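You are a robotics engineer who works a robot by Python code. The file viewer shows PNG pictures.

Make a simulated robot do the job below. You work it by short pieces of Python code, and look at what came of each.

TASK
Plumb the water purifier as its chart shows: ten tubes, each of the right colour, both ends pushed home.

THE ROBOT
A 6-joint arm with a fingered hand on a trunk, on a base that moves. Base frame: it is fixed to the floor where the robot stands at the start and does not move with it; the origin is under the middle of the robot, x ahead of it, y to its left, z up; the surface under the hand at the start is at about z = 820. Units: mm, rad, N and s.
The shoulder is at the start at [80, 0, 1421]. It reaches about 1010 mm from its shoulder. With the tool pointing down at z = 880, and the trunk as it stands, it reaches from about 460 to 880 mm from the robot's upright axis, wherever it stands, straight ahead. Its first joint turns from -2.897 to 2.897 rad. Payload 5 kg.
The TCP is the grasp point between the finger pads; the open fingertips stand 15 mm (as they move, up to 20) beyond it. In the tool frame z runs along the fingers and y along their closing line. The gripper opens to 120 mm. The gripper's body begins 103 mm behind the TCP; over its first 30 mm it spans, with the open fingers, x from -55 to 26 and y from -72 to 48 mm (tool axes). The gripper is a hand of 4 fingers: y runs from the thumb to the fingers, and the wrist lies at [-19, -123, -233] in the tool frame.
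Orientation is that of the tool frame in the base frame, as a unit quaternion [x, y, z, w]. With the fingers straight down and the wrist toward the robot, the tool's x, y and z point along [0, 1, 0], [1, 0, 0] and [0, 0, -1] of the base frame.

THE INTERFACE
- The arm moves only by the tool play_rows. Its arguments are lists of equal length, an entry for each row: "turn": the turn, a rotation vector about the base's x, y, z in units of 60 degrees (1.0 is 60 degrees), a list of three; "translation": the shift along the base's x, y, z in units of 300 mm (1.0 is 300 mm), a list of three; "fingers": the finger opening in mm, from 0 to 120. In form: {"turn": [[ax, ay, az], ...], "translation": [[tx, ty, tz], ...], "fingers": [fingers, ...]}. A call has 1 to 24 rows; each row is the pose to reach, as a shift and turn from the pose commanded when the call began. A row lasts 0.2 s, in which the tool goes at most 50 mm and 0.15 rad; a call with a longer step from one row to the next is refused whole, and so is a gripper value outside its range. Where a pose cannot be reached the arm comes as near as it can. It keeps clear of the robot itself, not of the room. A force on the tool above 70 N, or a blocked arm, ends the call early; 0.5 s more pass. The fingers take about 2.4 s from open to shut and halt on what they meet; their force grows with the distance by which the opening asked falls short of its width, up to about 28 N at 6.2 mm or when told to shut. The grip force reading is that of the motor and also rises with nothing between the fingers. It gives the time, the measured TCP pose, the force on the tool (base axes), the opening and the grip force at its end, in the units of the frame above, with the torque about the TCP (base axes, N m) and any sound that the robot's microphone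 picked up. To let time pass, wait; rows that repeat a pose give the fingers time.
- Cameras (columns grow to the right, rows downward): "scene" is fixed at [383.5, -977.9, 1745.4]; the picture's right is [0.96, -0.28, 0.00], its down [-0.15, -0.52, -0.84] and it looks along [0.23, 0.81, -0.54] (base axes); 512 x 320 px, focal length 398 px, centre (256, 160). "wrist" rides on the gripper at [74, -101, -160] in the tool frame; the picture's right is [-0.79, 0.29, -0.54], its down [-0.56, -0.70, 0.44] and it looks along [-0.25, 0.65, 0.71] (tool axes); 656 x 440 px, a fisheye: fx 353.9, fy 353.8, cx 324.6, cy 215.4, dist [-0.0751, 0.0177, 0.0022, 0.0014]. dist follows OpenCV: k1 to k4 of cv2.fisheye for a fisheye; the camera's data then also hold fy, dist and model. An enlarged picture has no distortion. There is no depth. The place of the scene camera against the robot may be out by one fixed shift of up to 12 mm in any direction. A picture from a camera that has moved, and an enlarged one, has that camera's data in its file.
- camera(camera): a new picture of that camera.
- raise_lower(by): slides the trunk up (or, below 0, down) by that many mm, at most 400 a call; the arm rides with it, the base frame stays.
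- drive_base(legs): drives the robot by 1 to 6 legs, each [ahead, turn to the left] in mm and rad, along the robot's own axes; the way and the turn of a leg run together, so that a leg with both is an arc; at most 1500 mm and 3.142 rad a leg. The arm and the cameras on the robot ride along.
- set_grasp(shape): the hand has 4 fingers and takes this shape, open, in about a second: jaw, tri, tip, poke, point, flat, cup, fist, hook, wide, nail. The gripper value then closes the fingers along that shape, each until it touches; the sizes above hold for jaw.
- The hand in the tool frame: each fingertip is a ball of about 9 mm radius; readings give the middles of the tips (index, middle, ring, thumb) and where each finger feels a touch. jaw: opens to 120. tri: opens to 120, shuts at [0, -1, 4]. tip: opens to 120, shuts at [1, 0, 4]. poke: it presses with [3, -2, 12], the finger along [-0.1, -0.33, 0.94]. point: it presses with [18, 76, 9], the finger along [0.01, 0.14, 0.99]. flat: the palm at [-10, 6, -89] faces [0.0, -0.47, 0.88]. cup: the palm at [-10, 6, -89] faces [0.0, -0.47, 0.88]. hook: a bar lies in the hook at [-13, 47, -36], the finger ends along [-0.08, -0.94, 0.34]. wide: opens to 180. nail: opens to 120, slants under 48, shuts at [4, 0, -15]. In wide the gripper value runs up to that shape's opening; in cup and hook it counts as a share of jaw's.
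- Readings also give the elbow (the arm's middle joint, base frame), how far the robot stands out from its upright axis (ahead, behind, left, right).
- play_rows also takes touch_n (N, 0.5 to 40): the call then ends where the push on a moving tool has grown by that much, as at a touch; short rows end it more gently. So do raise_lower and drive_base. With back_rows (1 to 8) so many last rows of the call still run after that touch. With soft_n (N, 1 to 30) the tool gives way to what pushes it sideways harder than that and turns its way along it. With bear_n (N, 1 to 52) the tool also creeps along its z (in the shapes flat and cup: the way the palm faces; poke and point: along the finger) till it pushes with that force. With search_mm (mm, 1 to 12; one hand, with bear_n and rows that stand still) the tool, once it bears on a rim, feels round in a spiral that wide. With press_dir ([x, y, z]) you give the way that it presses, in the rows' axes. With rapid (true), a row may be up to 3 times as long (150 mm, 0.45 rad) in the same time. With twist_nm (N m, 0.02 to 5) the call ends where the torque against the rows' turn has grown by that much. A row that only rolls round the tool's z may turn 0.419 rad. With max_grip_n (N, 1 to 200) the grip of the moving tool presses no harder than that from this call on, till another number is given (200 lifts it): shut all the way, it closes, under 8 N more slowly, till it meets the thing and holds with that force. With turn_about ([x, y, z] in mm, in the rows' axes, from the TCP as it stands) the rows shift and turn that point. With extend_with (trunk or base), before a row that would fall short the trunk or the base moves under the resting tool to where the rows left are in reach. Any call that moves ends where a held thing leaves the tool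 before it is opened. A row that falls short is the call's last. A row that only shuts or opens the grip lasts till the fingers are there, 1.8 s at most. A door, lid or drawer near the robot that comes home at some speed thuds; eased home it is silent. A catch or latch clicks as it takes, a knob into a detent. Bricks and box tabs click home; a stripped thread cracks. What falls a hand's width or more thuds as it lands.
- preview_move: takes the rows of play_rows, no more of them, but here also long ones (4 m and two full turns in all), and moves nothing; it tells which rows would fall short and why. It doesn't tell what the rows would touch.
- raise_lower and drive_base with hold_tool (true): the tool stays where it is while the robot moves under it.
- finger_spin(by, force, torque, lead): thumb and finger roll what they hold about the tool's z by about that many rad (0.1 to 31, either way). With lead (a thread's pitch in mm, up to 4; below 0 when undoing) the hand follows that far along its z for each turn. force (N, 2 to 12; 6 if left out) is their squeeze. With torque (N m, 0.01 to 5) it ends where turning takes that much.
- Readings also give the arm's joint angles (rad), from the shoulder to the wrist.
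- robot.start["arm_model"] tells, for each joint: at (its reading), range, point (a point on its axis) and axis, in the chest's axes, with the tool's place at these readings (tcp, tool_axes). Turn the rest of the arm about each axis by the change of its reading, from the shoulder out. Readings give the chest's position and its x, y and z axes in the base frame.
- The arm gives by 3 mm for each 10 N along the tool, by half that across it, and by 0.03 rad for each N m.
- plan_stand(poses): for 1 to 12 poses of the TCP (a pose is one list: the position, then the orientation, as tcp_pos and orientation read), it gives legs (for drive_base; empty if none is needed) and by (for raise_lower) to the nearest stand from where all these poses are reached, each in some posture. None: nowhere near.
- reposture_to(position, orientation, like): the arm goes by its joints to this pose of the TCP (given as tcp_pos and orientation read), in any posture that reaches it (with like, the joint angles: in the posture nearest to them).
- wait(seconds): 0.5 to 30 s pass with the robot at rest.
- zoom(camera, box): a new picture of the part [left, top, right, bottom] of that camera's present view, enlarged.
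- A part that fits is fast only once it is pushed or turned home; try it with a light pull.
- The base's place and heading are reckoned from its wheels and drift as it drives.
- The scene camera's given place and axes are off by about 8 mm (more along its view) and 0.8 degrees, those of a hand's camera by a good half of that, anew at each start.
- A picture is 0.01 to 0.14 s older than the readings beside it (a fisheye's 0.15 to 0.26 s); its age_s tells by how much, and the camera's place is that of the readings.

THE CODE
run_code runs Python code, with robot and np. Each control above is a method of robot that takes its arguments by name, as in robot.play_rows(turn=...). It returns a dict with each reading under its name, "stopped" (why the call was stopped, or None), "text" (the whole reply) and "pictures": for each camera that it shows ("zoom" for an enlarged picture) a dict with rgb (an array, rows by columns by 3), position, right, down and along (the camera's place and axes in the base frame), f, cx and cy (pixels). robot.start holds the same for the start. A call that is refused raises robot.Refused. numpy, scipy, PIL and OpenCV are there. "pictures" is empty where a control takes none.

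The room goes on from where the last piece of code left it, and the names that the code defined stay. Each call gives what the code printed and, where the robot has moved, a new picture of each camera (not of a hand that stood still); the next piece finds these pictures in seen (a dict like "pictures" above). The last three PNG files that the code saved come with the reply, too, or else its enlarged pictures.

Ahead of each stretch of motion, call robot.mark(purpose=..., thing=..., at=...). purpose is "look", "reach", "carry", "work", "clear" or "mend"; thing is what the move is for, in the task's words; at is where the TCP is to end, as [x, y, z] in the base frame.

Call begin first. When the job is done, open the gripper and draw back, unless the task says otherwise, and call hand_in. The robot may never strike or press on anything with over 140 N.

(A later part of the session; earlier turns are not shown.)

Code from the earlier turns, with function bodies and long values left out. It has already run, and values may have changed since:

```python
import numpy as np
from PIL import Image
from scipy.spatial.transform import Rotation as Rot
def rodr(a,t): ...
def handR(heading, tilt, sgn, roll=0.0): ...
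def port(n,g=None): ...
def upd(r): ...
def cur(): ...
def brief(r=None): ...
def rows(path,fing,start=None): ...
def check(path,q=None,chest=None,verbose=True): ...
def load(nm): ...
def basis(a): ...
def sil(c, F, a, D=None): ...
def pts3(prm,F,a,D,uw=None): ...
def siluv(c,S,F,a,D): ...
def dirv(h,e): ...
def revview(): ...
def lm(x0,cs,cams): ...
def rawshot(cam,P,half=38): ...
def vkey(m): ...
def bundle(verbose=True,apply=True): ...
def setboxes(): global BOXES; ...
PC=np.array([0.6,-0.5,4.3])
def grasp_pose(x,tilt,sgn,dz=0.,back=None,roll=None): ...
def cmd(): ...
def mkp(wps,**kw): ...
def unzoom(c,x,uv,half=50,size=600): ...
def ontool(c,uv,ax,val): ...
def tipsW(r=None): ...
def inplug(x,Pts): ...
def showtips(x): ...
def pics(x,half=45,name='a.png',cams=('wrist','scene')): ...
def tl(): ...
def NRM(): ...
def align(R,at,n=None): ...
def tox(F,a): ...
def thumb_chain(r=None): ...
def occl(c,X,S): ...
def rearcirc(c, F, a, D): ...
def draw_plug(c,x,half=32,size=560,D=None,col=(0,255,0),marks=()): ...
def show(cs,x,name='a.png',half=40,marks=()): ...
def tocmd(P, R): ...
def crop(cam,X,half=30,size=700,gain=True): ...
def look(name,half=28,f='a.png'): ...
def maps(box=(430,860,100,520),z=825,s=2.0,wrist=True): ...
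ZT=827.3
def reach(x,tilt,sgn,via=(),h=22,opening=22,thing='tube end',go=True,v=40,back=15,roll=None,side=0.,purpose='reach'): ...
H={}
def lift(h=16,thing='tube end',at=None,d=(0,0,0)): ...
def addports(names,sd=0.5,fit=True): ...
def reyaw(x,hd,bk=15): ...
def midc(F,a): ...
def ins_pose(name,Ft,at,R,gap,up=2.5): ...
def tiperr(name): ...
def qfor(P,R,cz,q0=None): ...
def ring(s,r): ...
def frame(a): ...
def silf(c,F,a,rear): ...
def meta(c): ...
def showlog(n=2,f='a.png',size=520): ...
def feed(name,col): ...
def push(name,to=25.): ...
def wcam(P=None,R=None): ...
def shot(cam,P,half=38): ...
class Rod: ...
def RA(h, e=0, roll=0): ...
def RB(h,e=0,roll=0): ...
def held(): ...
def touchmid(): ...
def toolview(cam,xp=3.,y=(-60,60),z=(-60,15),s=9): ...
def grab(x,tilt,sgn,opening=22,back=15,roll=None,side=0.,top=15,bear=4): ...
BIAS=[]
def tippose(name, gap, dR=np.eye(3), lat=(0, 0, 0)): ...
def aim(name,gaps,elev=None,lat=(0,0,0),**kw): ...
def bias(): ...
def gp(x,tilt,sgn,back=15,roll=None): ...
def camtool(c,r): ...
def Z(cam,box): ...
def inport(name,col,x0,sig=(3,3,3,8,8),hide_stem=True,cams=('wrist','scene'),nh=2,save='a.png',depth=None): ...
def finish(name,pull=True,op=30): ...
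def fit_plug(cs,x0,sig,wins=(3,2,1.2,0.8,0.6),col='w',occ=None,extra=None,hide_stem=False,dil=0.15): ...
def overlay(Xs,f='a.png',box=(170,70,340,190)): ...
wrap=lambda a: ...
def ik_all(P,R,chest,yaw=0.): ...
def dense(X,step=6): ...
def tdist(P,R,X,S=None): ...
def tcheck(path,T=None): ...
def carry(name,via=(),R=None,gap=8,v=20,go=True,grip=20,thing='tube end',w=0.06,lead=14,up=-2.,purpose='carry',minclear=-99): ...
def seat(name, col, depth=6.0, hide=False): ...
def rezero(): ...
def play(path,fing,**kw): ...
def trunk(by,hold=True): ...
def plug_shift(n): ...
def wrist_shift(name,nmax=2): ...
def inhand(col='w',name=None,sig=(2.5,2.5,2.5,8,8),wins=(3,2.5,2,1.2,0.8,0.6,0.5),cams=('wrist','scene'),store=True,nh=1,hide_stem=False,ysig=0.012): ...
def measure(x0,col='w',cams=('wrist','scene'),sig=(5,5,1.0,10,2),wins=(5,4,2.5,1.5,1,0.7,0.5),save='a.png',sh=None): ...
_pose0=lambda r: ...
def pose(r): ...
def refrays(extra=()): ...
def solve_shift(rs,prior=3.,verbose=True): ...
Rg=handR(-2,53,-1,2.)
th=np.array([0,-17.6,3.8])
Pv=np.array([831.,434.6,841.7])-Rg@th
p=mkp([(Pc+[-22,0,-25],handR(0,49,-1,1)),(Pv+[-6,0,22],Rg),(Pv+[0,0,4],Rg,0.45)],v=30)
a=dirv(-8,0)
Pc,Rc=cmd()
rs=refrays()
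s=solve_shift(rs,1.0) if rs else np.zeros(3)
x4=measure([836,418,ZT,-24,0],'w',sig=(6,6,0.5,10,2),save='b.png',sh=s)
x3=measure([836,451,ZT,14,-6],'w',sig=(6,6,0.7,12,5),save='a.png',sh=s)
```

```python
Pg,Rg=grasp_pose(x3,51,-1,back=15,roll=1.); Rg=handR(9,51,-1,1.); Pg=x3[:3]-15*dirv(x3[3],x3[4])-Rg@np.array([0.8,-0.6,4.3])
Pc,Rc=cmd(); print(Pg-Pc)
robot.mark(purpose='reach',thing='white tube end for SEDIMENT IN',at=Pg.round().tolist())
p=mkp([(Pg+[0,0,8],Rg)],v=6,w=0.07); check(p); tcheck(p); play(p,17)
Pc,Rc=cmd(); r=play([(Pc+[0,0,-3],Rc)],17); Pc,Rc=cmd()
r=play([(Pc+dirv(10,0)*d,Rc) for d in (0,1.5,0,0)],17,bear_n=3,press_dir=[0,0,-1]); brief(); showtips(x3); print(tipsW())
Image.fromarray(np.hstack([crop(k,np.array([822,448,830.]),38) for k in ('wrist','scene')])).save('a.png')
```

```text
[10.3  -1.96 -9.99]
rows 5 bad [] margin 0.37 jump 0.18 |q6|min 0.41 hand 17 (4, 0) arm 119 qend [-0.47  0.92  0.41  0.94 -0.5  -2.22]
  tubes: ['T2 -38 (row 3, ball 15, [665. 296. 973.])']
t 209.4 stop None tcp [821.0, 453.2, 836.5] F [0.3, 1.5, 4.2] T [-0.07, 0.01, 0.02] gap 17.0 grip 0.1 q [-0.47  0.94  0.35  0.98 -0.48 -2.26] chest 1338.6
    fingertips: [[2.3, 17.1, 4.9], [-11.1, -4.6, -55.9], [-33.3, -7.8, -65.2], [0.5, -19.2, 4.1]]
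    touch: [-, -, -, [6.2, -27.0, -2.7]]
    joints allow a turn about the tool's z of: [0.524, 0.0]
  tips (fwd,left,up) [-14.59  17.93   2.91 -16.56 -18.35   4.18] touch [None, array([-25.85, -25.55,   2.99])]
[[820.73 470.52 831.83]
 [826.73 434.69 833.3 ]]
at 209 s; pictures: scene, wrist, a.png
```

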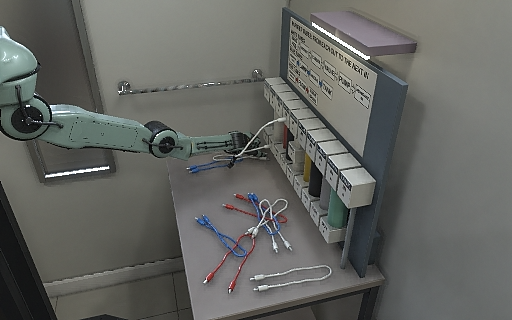

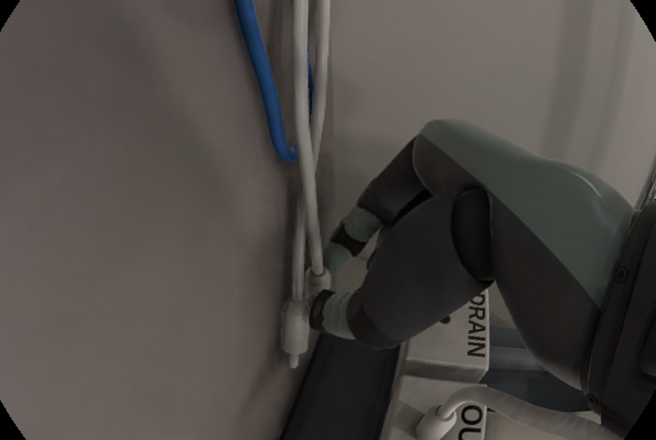

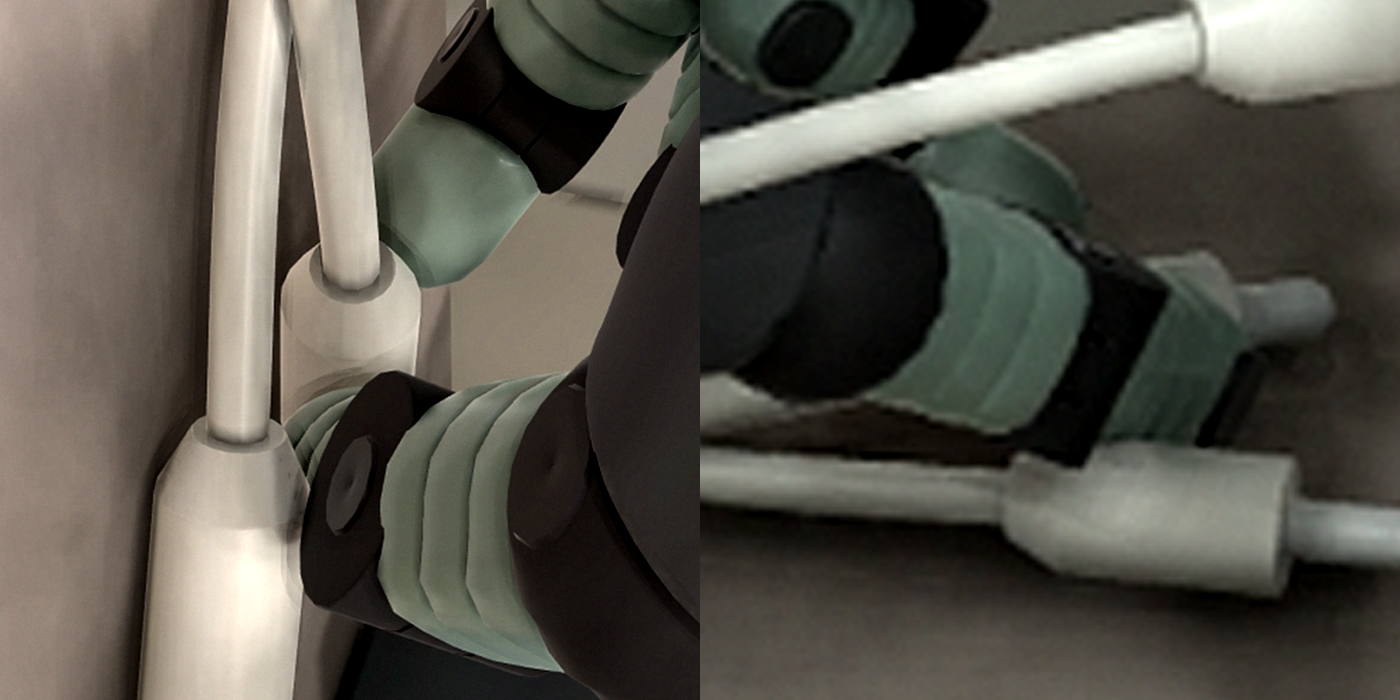

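```python
Pc,Rc=cmd()
r=play([(Pc+dirv(10,0)*d,Rc) for d in (-2,-3,0,1,-1,0)],23,bear_n=3,press_dir=[0,0,-1]); showtips(x3); print(r['wrist_force'])
P,R=cur(); hh=inplug(x3,P+R@PC)[0]
if hh[2]<2.6:
    r=play([cmd()]*2,0,max_grip_n=5,bear_n=3,press_dir=[0,0,-1]); showtips(x3); tl()
    P,R=cur(); hh=inplug(x3,P+R@PC)[0]; lf=np.cross([0,0,1],dirv(x3[3],0))
    H['Ft']=R.T@(x3[:3]+lf*hh[1]-P); H['at']=R.T@dirv(9,x3[4]); H['dR']=np.eye(3)
    inhand('w'); showlog(1)
```

```text
tips (fwd,left,up) [-12.99  21.02   4.07 -16.03 -22.38   3.87] touch [None, array([-29.89, -29.93,   2.41])]
[0.2, 0.3, 1.6]
at 211 s; pictures: scene, wrist
```

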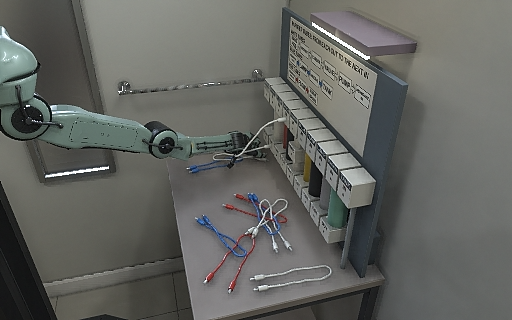

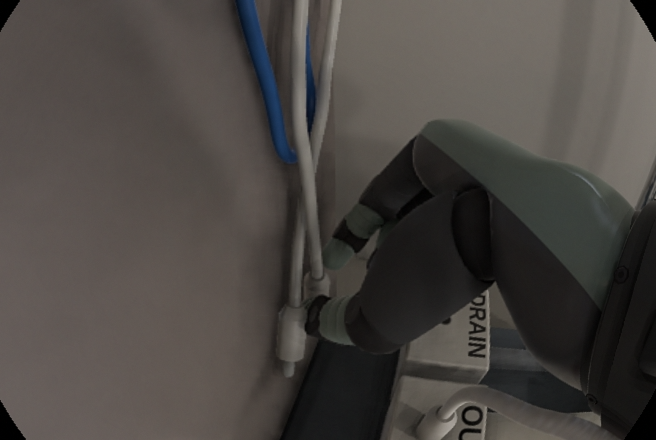

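```python
Pc,Rc=cmd(); lf=np.cross([0,0,1],dirv(x3[3],0))
play([(Pc+[0,0,1.5]+lf*0.7-dirv(10,0)*0.7,Rc)]*2,16)
r=play([cmd()]*3,16,bear_n=3.5,press_dir=[0,0,-1]); showtips(x3); print(r['wrist_force'])
P,R=cur(); hh=inplug(x3,P+R@PC)[0]
if hh[2]<3.2:
    r=play([cmd()]*2,0,max_grip_n=5,bear_n=3.5,press_dir=[0,0,-1]); showtips(x3); tl()
    P,R=cur(); hh=inplug(x3,P+R@PC)[0]
    H['Ft']=R.T@(x3[:3]+lf*hh[1]-P); H['at']=R.T@dirv(9,x3[4]); H['dR']=np.eye(3)
    inhand('w'); showlog(1)
```

```text
tips (fwd,left,up) [-16.19  16.05   1.17 -17.79 -13.37   3.74] touch [array([-15.15,   7.8 ,  -0.13]), array([-18.49,  -8.45,   0.68])]
[0.0, 0.2, 1.9]
  tips (fwd,left,up) [-15.6   16.98  -0.48 -16.74 -12.26   1.69] touch [array([-15.51,  11.08,  -1.02]), array([-17.91,  -7.4 ,  -1.55])]
   idx [2.6, 15.4, 3.9] thb [-0.1, -13.8, 2.9] touch [2.7, 9.5, 4.5] [3.5, -9.1, 3.5] gap 16.2 grip 5.6
held [840.14 457.34 827.98   8.03   3.6 ] [(0.57, 46), (0.8, 45)] sh [0. 0. 0.] pinch 17.2 behind, 2.3 above, tilt 47 yaw -0.7
at 214 s; pictures: scene, wrist, a.png
```

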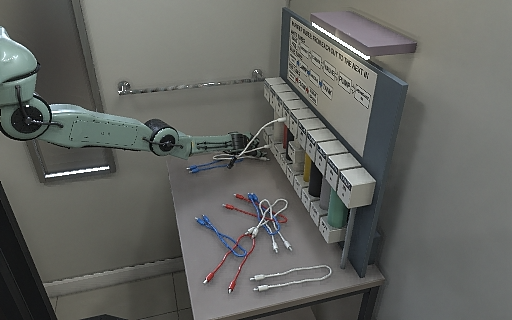

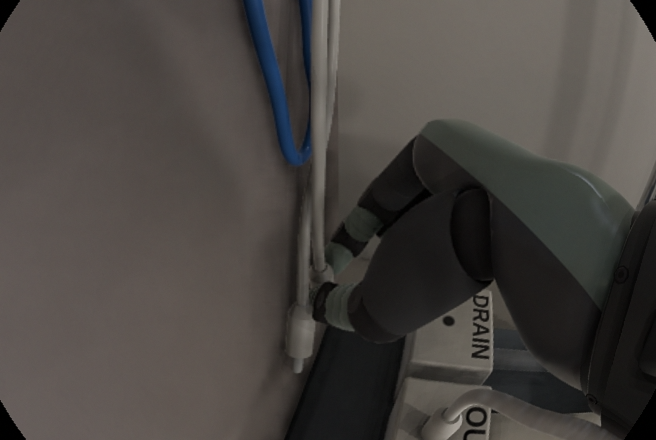

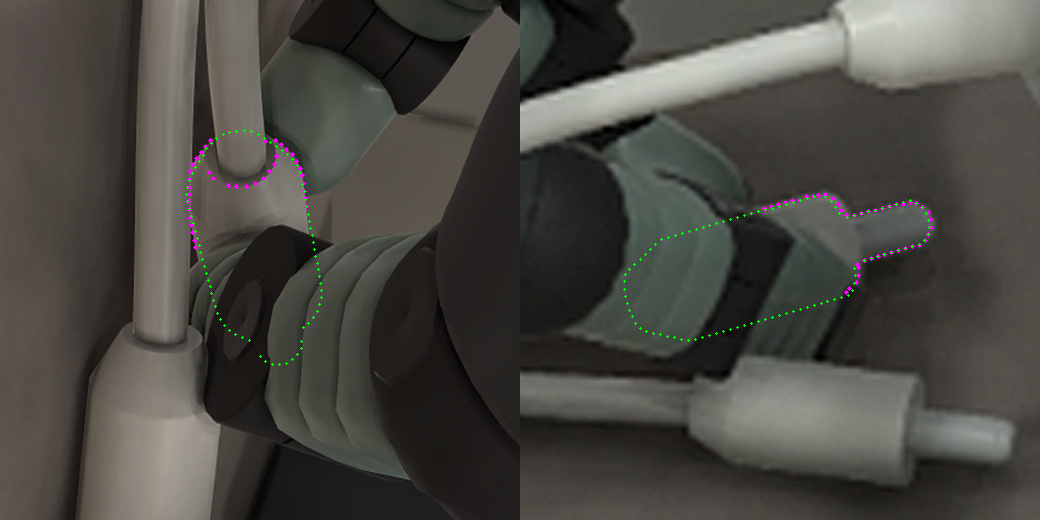

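```python
Pc,Rc=cmd(); robot.mark(purpose='carry',thing='white tube end for SEDIMENT IN',at=(Pc+[-8,-5,20]).round().tolist())
R1=Rot.from_euler('z',-7,degrees=True).as_matrix()
p=mkp([(Pc+[0,0,8],Rc),(Pc+[-6,-5,21],R1@Rc)],v=7,w=0.05)
r=play(p+p[-1:]*2,0,max_grip_n=14); brief(); inhand('w'); showlog(1)
x4=measure([836,408,ZT,-28,0],'w',sig=(6,6,0.5,10,2),save='b.png')
```

```text
t 216.0 stop None tcp [813.8, 448.3, 854.7] F [1.5, 0.1, -0.1] T [0.0, 0.02, 0.02] gap 13.6 grip 14.0 q [-0.51  0.78  0.71  0.55 -0.53 -1.75] chest 1338.2
    mean force: [0.17, 0.11, -0.15]
    fingertips: [[2.0, 13.6, 4.1], [-11.5, -3.5, -69.1], [-34.5, -6.2, -78.2], [1.0, -11.8, 2.9]]
    touch: [[3.3, 7.5, 4.4], -, -, [3.0, -6.0, 3.7]]
    joints allow a turn about the tool's z of: [0.524, -0.524]
held [833.83 450.08 846.87   0.79  -0.54] [(0.86, 42), (0.77, 48)] sh [0. 0. 0.] pinch 17.6 behind, 4.1 above, tilt 51 yaw -1.3 
plug [835.27 415.61 827.22 -25.48  -2.68] [(0.94, 108), (0.98, 108)] sd [0.07 0.09 0.06 0.23 0.15]
at 216 s; pictures: scene, wrist, a.png, b.png
```

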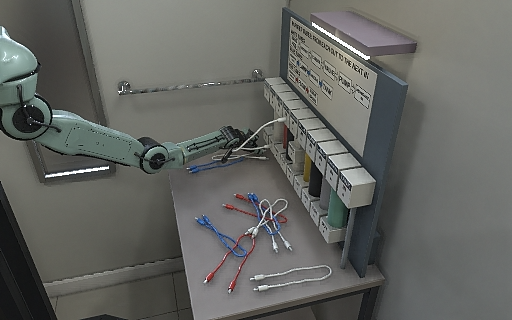

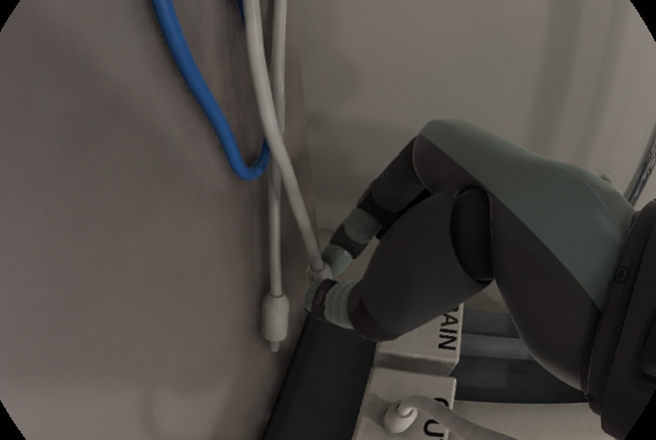

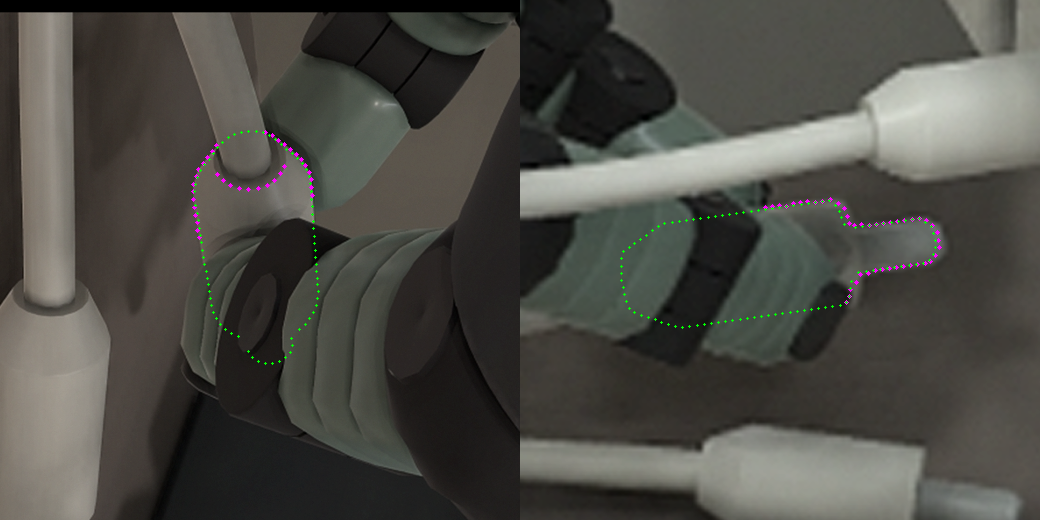

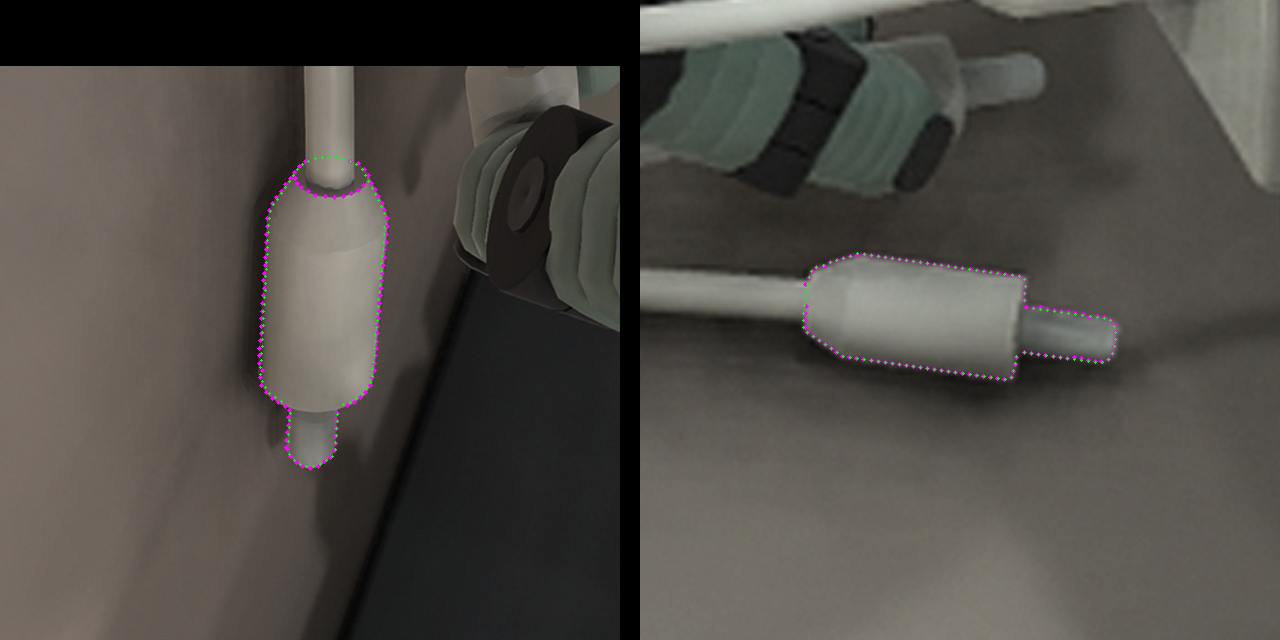

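```python
def held_pt():
    return H['Ft']-H['back']*H['at']
def onto(xs_,s=14.,dh=12.,lift=4.,go=True,via=(),r_sup=7.3,v=12):
    # put the held sleeve on top of the lying sleeve xs_
    S=xs_[:3]-s*dirv(xs_[3],xs_[4])+[0,0,7.3+r_sup]; Pc,Rc=cmd(); Rt=align(H['dR']@Rc,H['at'],dirv(xs_[3]+dh,-1))
    Pt=S-Rt@held_pt()-H['b']; Rn=H['dR'].T@Rt
    p=mkp(list(via)+[(Pt+[0,0,lift],Rn),(Pt+[0,0,-0.7],Rn,0.3)],v=v,w=0.07); ck=check(p); tcheck(p)
    if go and ck['ok']:
        robot.mark(purpose='work',thing='seat the tube end deeper in the pinch',at=(Pt+H['b']).round().tolist()); r=play(p+p[-1:],0); print(r['wrist_force'])
def press(d,grip=2):
    Pc,Rc=cmd(); n=int(np.ceil(d/1.5))
    r=play([(Pc,Rc)]+[(Pc-[0,0,d*(k+1)/n],Rc) for k in range(n)]+[(Pc-[0,0,d],Rc)]*3,0,max_grip_n=grip); print(' pressed F',r.get('mean force'),r['stopped']); tl()
onto(x4,s=15,dh=14); inhand('w'); press(6); inhand('w',sig=(2.5,2.5,5,8,8),wins=(5,4,3,2,1.2,0.8,0.6,0.5)); showlog(2)
```

```text
rows 7 bad [] margin 0.67 jump 0.15 |q6|min 0.47 hand 11 (5, 8) arm 135 qend [-0.53  0.75  0.77  0.12 -0.47 -1.24]
  tubes: ['T2 -15 (row 0, ball 15, [661. 291. 975.])']
[0.7, -0.5, 2.2]
held [840.35 419.08 841.95 -11.32   0.57] [(0.82, 45), (0.91, 57)] sh [-0.1  -0.01 -0.69] pinch 18.7 behind, 4.2 above, tilt 50 yaw -0.8 
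 pressed F [0.07, 0.32, -0.26] None
   idx [1.3, 15.8, 4.9] thb [0.5, -13.6, 3.4] touch [0.9, 9.4, 4.0] [-0.3, -5.7, 2.9] gap 11.0 grip 2.0
held [842.7  418.61 836.5  -10.59  10.41] [(0.22, 45), (0.68, 62)] sh [-0.25  0.09  0.06] pinch 20.0 behind, 7.1 above, tilt 40 yaw -0.0
at 220 s; pictures: scene, wrist, a.png
```

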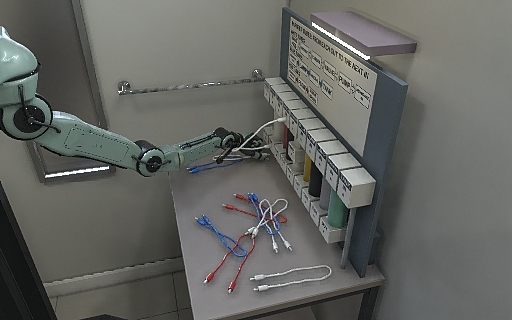

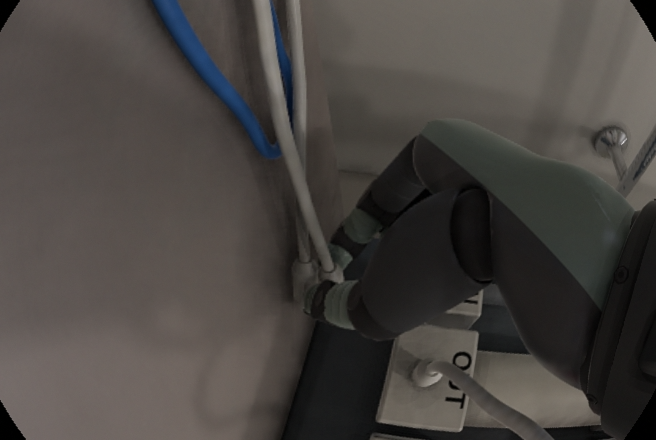

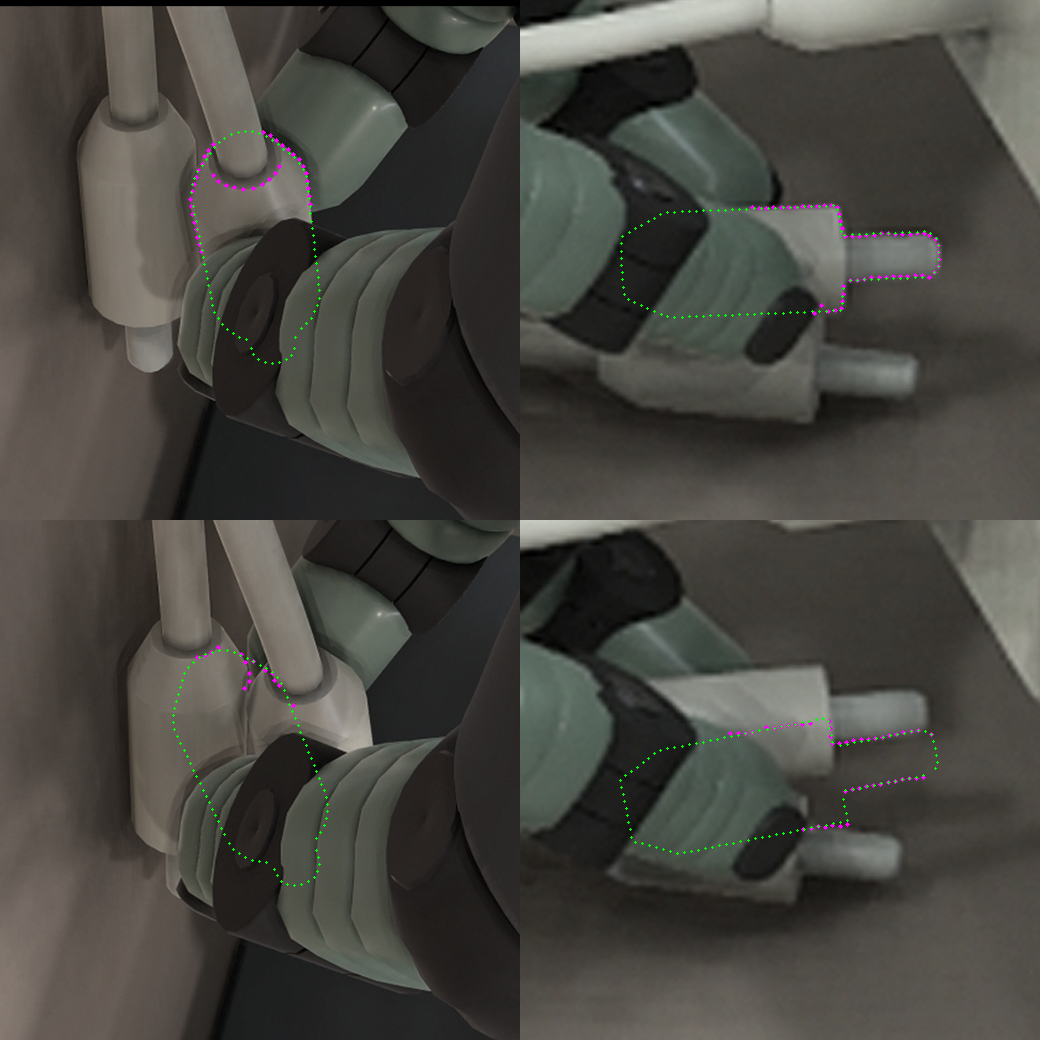

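```python
def setheld(x):
    P,R=cur(); H['Ft']=R.T@(np.array(x[:3])-P); H['at']=R.T@dirv(x[3],x[4])
setheld([840.35,419.08,841.95,-11.3,0.6]); inhand('w')
Pc,Rc=cmd(); robot.mark(purpose='carry',thing='white tube end to SEDIMENT IN',at=[812,379,1112])
r=play([(Pc,Rc),(Pc,Rc),(Pc+[-1,1,5],Rc),(Pc+[-4,6,14],Rc),(Pc+[-4,6,14],Rc)],0,max_grip_n=24); tl(); inhand('w'); showlog(2)
carry('t1',via=[((800,450,900),0.5),((785,445,1050),1.0)],R=handR(0,50,-1,-15),go=False,v=26)
```

```text
held [840.8  419.49 844.69 -11.34   4.79] [(0.56, 41), (0.94, 71)] sh [-0.25  0.09  0.06] pinch 19.2 behind, -3.2 above, tilt 46 yaw -0.8 
   idx [1.8, 14.2, 4.3] thb [-0.1, -12.0, 2.6] touch [0.9, 8.3, 3.9] [0.3, -5.0, 2.4] gap 9.8 grip 10.2
held [836.46 424.77 858.64 -10.54   4.32] [(0.21, 38), (0.99, 68)] sh [0.5  0.13 0.24] pinch 19.2 behind, -3.4 above, tilt 46 yaw -0.1 
rows 16 bad [] margin 0.54 jump 0.09 |q6|min 0.53 hand 16 (0, 8) arm 149 qend [-0.48  0.97  1.25  0.14 -1.45 -1.42]
  tubes: ['T2 8 (row 0, ball 15, [661. 291. 975.])']
at 222 s; pictures: scene, wrist, a.png
```

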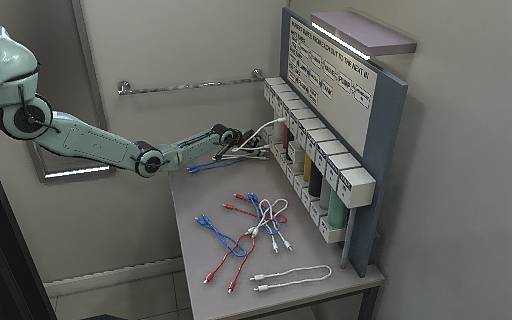

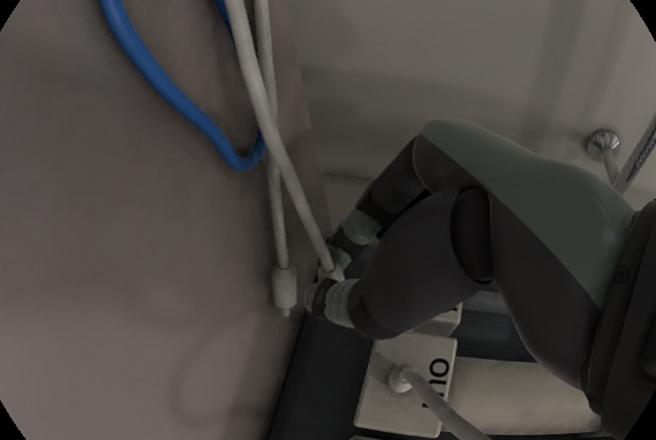

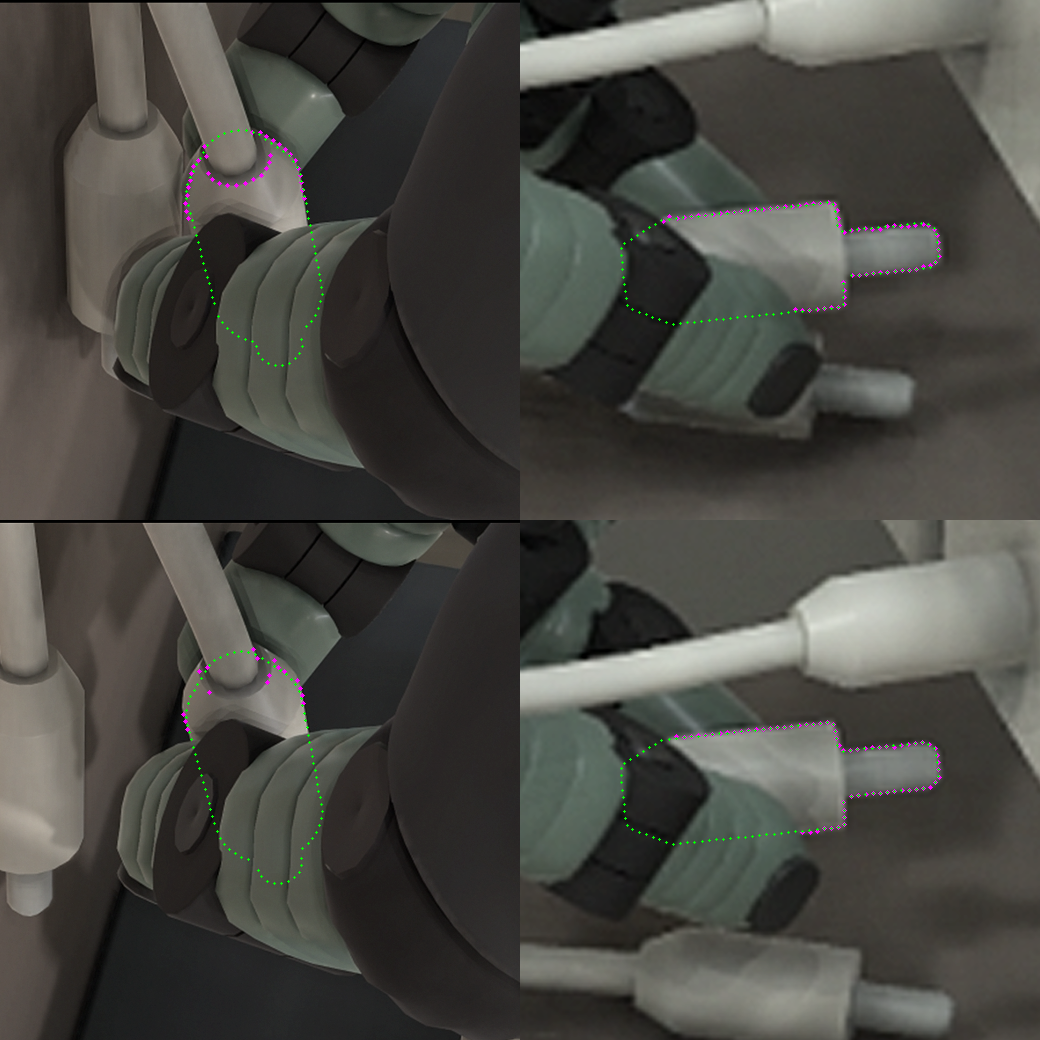

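```python
Pc,Rc=cmd()
r=play([(Pc+[-3,5,5],Rc),(Pc+[-7,12,12],Rc),(Pc+[-10,18,20],Rc),(Pc+[-10,18,20],Rc)],0,max_grip_n=45); brief(); inhand('w'); showlog(1)
```

```text
t 223.1 stop None tcp [806.0, 446.1, 876.6] F [-0.2, 0.9, -0.2] T [-0.01, 0.0, -0.01] gap 9.9 grip 12.5 q [-0.58  0.74  0.87  0.02 -0.56 -1.13] chest 1338.2
    fingertips: [[2.3, 13.5, 5.8], [-11.1, -2.0, -70.6], [-32.6, -5.6, -77.9], [-0.1, -12.0, 2.6]]
    touch: [[1.8, 8.8, 3.7], -, -, [0.0, -4.6, 2.1]]
    joints allow a turn about the tool's z of: [0.349, -0.698]
held [825.85 444.03 878.61 -10.85   6.37] [(0.57, 40), (0.55, 65)] sh [-0.6  -0.83  0.43] pinch 18.3 behind, -3.1 above, tilt 44 yaw -0.1
at 223 s; pictures: scene, wrist, a.png
```

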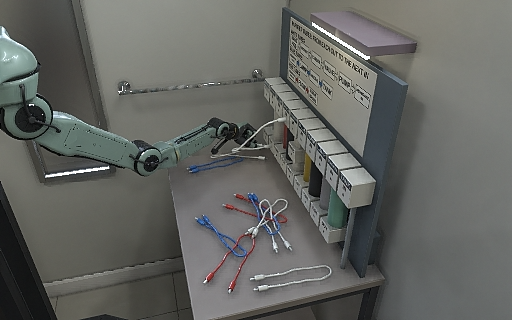

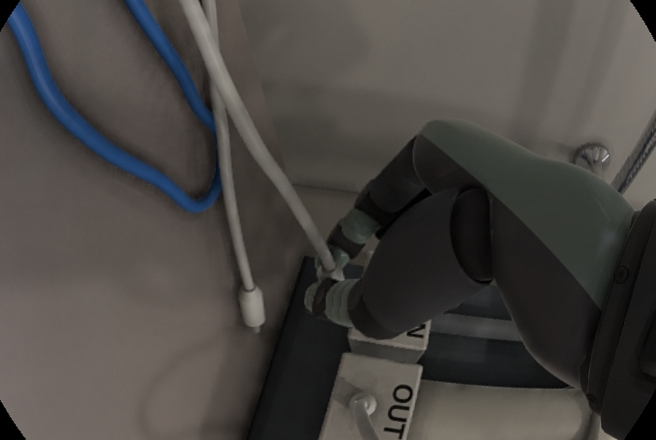

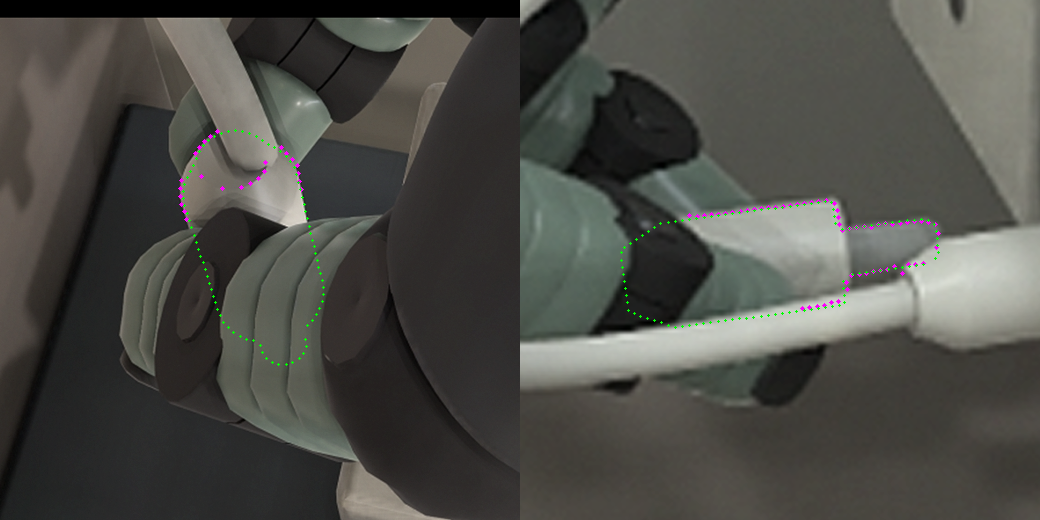

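```python
x4=measure(x4,'w',sig=(6,6,0.5,10,2),save='b.png')
H['back']=17.
onto(x4,s=13,dh=10,lift=5); inhand('w')
Pc,Rc=cmd()
r=play([(Pc,Rc)]*3,8,max_grip_n=24); tl()
r=play([(Pc,Rc)]*3,0,max_grip_n=24); tl()
inhand('w'); showlog(1)
```

```text
plug [831.58 419.08 827.26 -22.5   -2.77] [(0.33, 98), (0.99, 108)] sd [0.08 0.15 0.1  0.34 0.24]
rows 7 bad [] margin 0.67 jump 0.04 |q6|min 0.55 hand 7 (5, 8) arm 148 qend [-0.52  0.81  0.7   0.16 -0.55 -1.18]
  tubes: ['T2 -1 (row 6, ball 15, [665. 296. 973.])']
[-0.3, 0.3, 0.7]
held [834.03 419.85 842.23 -12.4   -1.28] [(0.69, 39), (0.73, 64)] sh [ 0.36  0.45 -0.1 ] pinch 16.5 behind, -4.1 above, tilt 45 yaw -0.3 
   idx [2.2, 15.1, 4.3] thb [1.3, -13.1, 3.2] touch [0.4, 8.6, 3.5] [1.0, -5.2, 4.0] gap 9.1 grip 4.0
   idx [1.6, 13.8, 4.2] thb [1.3, -12.4, 3.0] touch [0.8, 8.8, 3.3] [-0.3, -5.1, 1.3] gap 9.1 grip 10.8
held [833.68 419.79 843.05 -12.47  -0.37] [(0.72, 40), (0.73, 66)] sh [ 0.03 -0.03  0.13] pinch 16.7 behind, -4.6 above, tilt 44 yaw -0.3
at 228 s; pictures: scene, wrist, b.png, a.png
```

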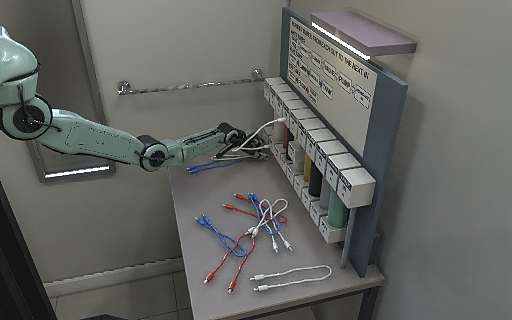

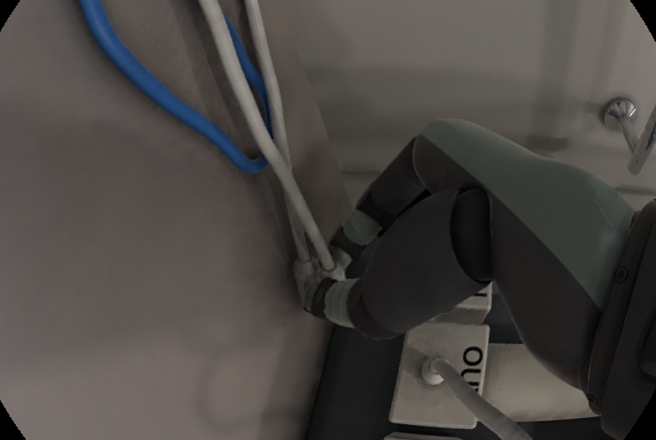

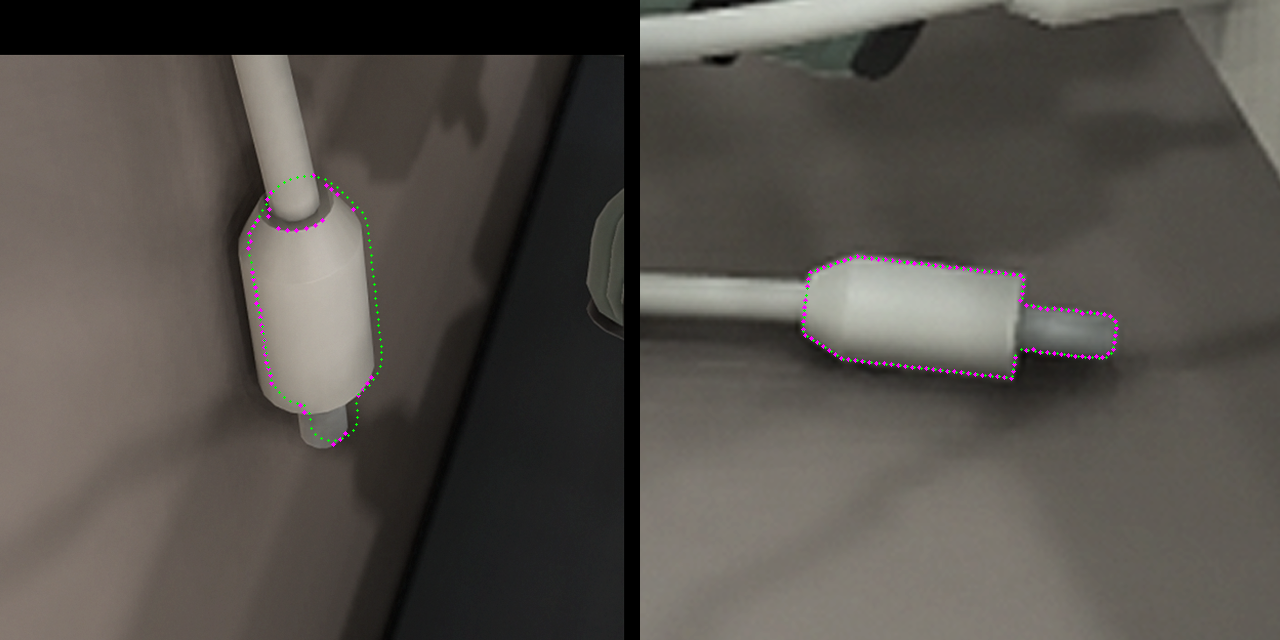

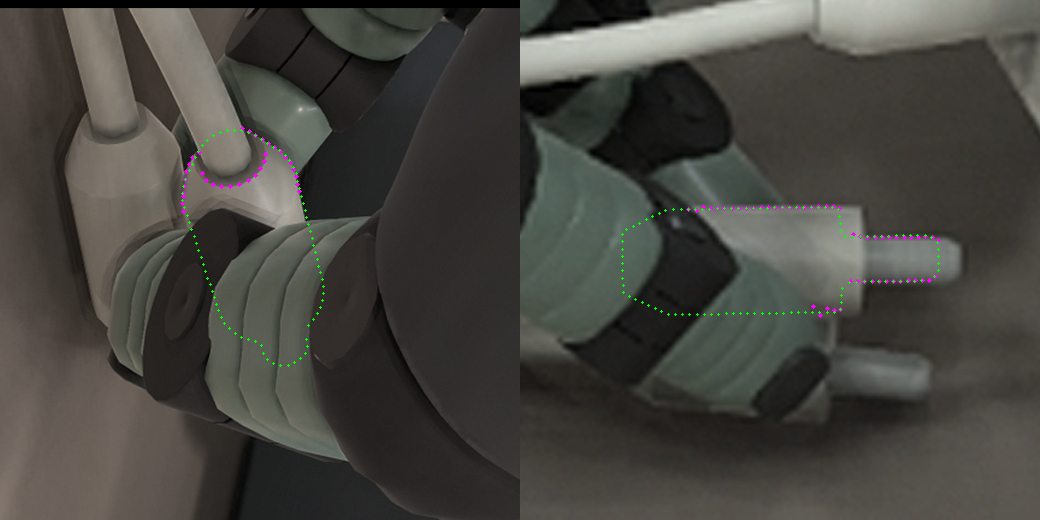

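```python
H['Ft']=H['Ft']+3*H['at']; x,q=inhand('w')
def centre_on(x,tilt,back=16.5,off=-0.7,roll=0.,sgn=-1,sh=np.zeros(3),hd=None):
    # commanded pose that centres the tips on the sleeve x (world)
    P,R=cur(); Pc,Rc=cmd(); b=bias() if BIAS else P-Pc; dR=R@Rc.T; a=dirv(x[3],x[4]); h=x[3] if hd is None else hd
    l=np.cross([0,0,1],dirv(h,0)); Rn=rodr(l,-np.radians(x[4]))@handR(h,tilt,sgn,roll); up=np.cross(a,Rn[:,1]); up*=np.sign(-up@Rn[:,2]); up/=np.linalg.norm(up)
    return x[:3]-back*a+off*up-Rn@np.array([1.0,0.,4.0])-b-sh, dR.T@Rn
Pn,Rn=centre_on(x,54); Pc,Rc=cmd(); print(Pn-Pc)
p=mkp([(Pn,Rn)],v=3,w=0.06); check(p)
r=play([(Pc,Rc)]*2+p+p[-1:]*2,17.5); tl()
x=measure(x,'w',sig=(3,3,2,8,8),sh=cmd()[0]+bias()-cur()[0]); print(inplug(x,tipsW()+cmd()[0]+bias()-cur()[0]))
```

```text
held [836.51 419.02 843.59 -12.2   -2.05] [(0.17, 30), (0.9, 72)] sh [ 0.03 -0.03  0.13] pinch 19.5 behind, -5.7 above, tilt 45 yaw -0.1 
[2.96 1.28 4.3 ]
rows 5 bad [] margin 0.67 jump 0.06 |q6|min 0.45 hand 7 (0, 8) arm 131 qend [-0.55  0.75  0.75 -0.01 -0.45 -1.12]
   idx [0.9, 18.1, 5.4] thb [-0.7, -18.9, 2.9] touch None None gap 17.3 grip 0.0
plug [833.87 421.08 843.87  -7.8    5.28] [(0.71, 58), (0.98, 53)] sd [0.12 0.38 0.24 0.76 0.5 ]
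[[-11.12  17.69   0.2 ]
 [-14.61 -19.13   3.34]]
at 233 s; pictures: scene, wrist, a.png
```

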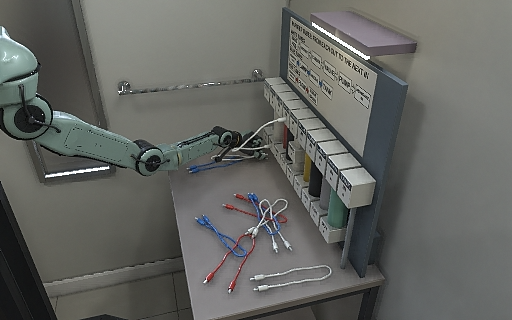

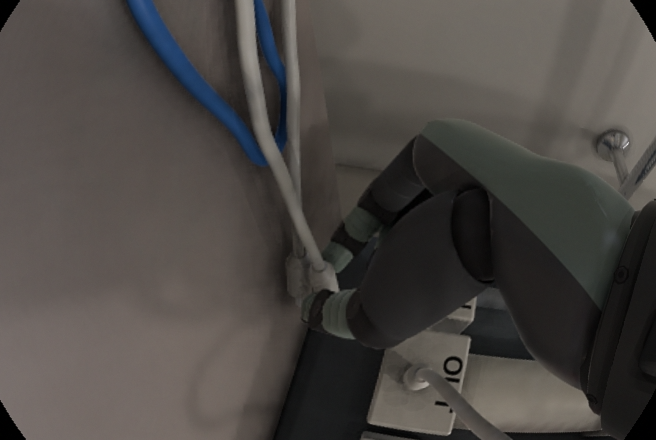

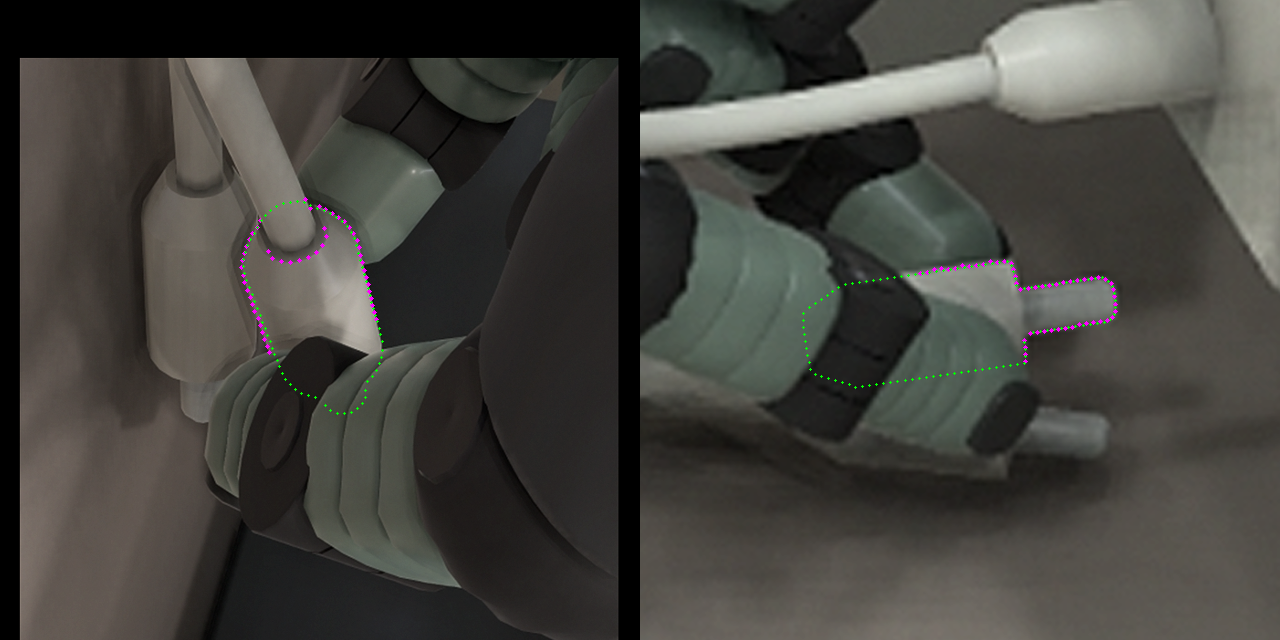

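```python
Pn,Rn=centre_on(x,53,hd=-10); Pc,Rc=cmd(); print(Pn-Pc)
p=mkp([(Pn,Rn)],v=3,w=0.06); check(p)
r=play(p+p[-1:],17.5); tl(); r=play([cmd()]*2,0,max_grip_n=24); tl()
setheld(x); inhand('w'); showlog(1)
```

```text
[-3.06  0.61 -2.49]
rows 4 bad [] margin 0.72 jump 0.04 |q6|min 0.34 hand 13 (0, 8) arm 108 qend [-0.56  0.7   0.78 -0.05 -0.34 -1.17]
   idx [0.9, 18.1, 5.4] thb [-0.7, -18.9, 2.9] touch None None gap 17.5 grip 0.0
   idx [1.9, 12.6, 4.5] thb [0.1, -15.1, 3.2] touch [1.1, 7.2, 4.8] [1.3, -8.0, 4.2] gap 8.9 grip 10.5
held [832.48 420.12 843.   -10.28   8.11] [(0.72, 46), (0.98, 58)] sh [-0.22  0.47  0.8 ] pinch 14.6 behind, -0.4 above, tilt 50 yaw -0.4
at 239 s; pictures: scene, wrist, a.png
```

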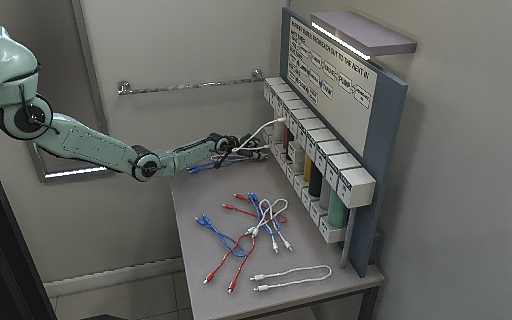

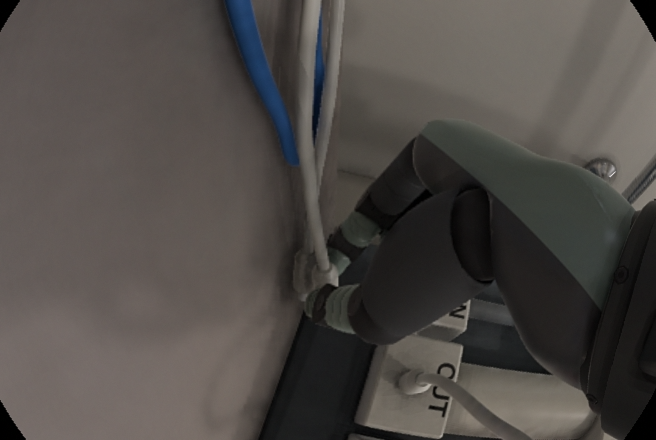

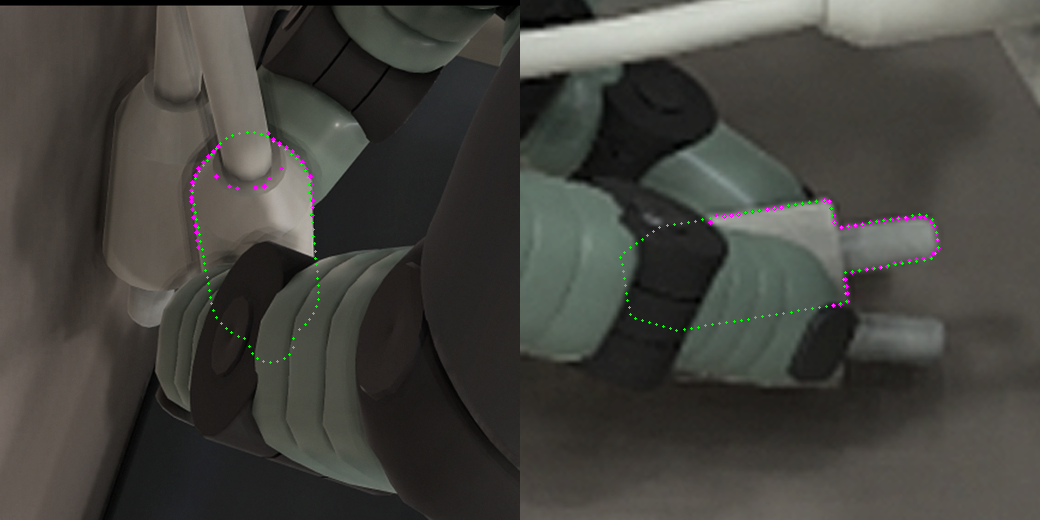

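```python
Pc,Rc=cmd(); a=dirv(-10,8)
r=play([(Pc,Rc),(Pc-a*1.5,Rc),(Pc-a*1.5,Rc)],15.5); tl()
r=play([cmd()]*2,0,max_grip_n=5); tl()
r=play([cmd()]*2,0,max_grip_n=22); tl()
H['Ft']=H['Ft']+1.0*H['at']; inhand('w'); showlog(1)
```

```text
idx [2.5, 16.3, 5.4] thb [-1.1, -19.2, 3.0] touch None None gap 14.2 grip 0.1
   idx [1.9, 12.8, 6.0] thb [-0.1, -16.9, 4.1] touch [1.7, 5.8, 6.5] [-0.2, -8.9, 3.5] gap 6.1 grip 3.2
   idx [1.9, 12.8, 6.0] thb [-0.1, -16.1, 3.4] touch [0.5, 6.8, 4.7] [-0.2, -7.9, 3.8] gap 5.3 grip 9.8
held [831.96 420.09 843.38  -9.51   6.32] [(0.79, 47), (0.95, 59)] sh [0.   0.07 0.03] pinch 15.0 behind, -0.5 above, tilt 52 yaw 0.4
at 245 s; pictures: scene, wrist, a.png
```

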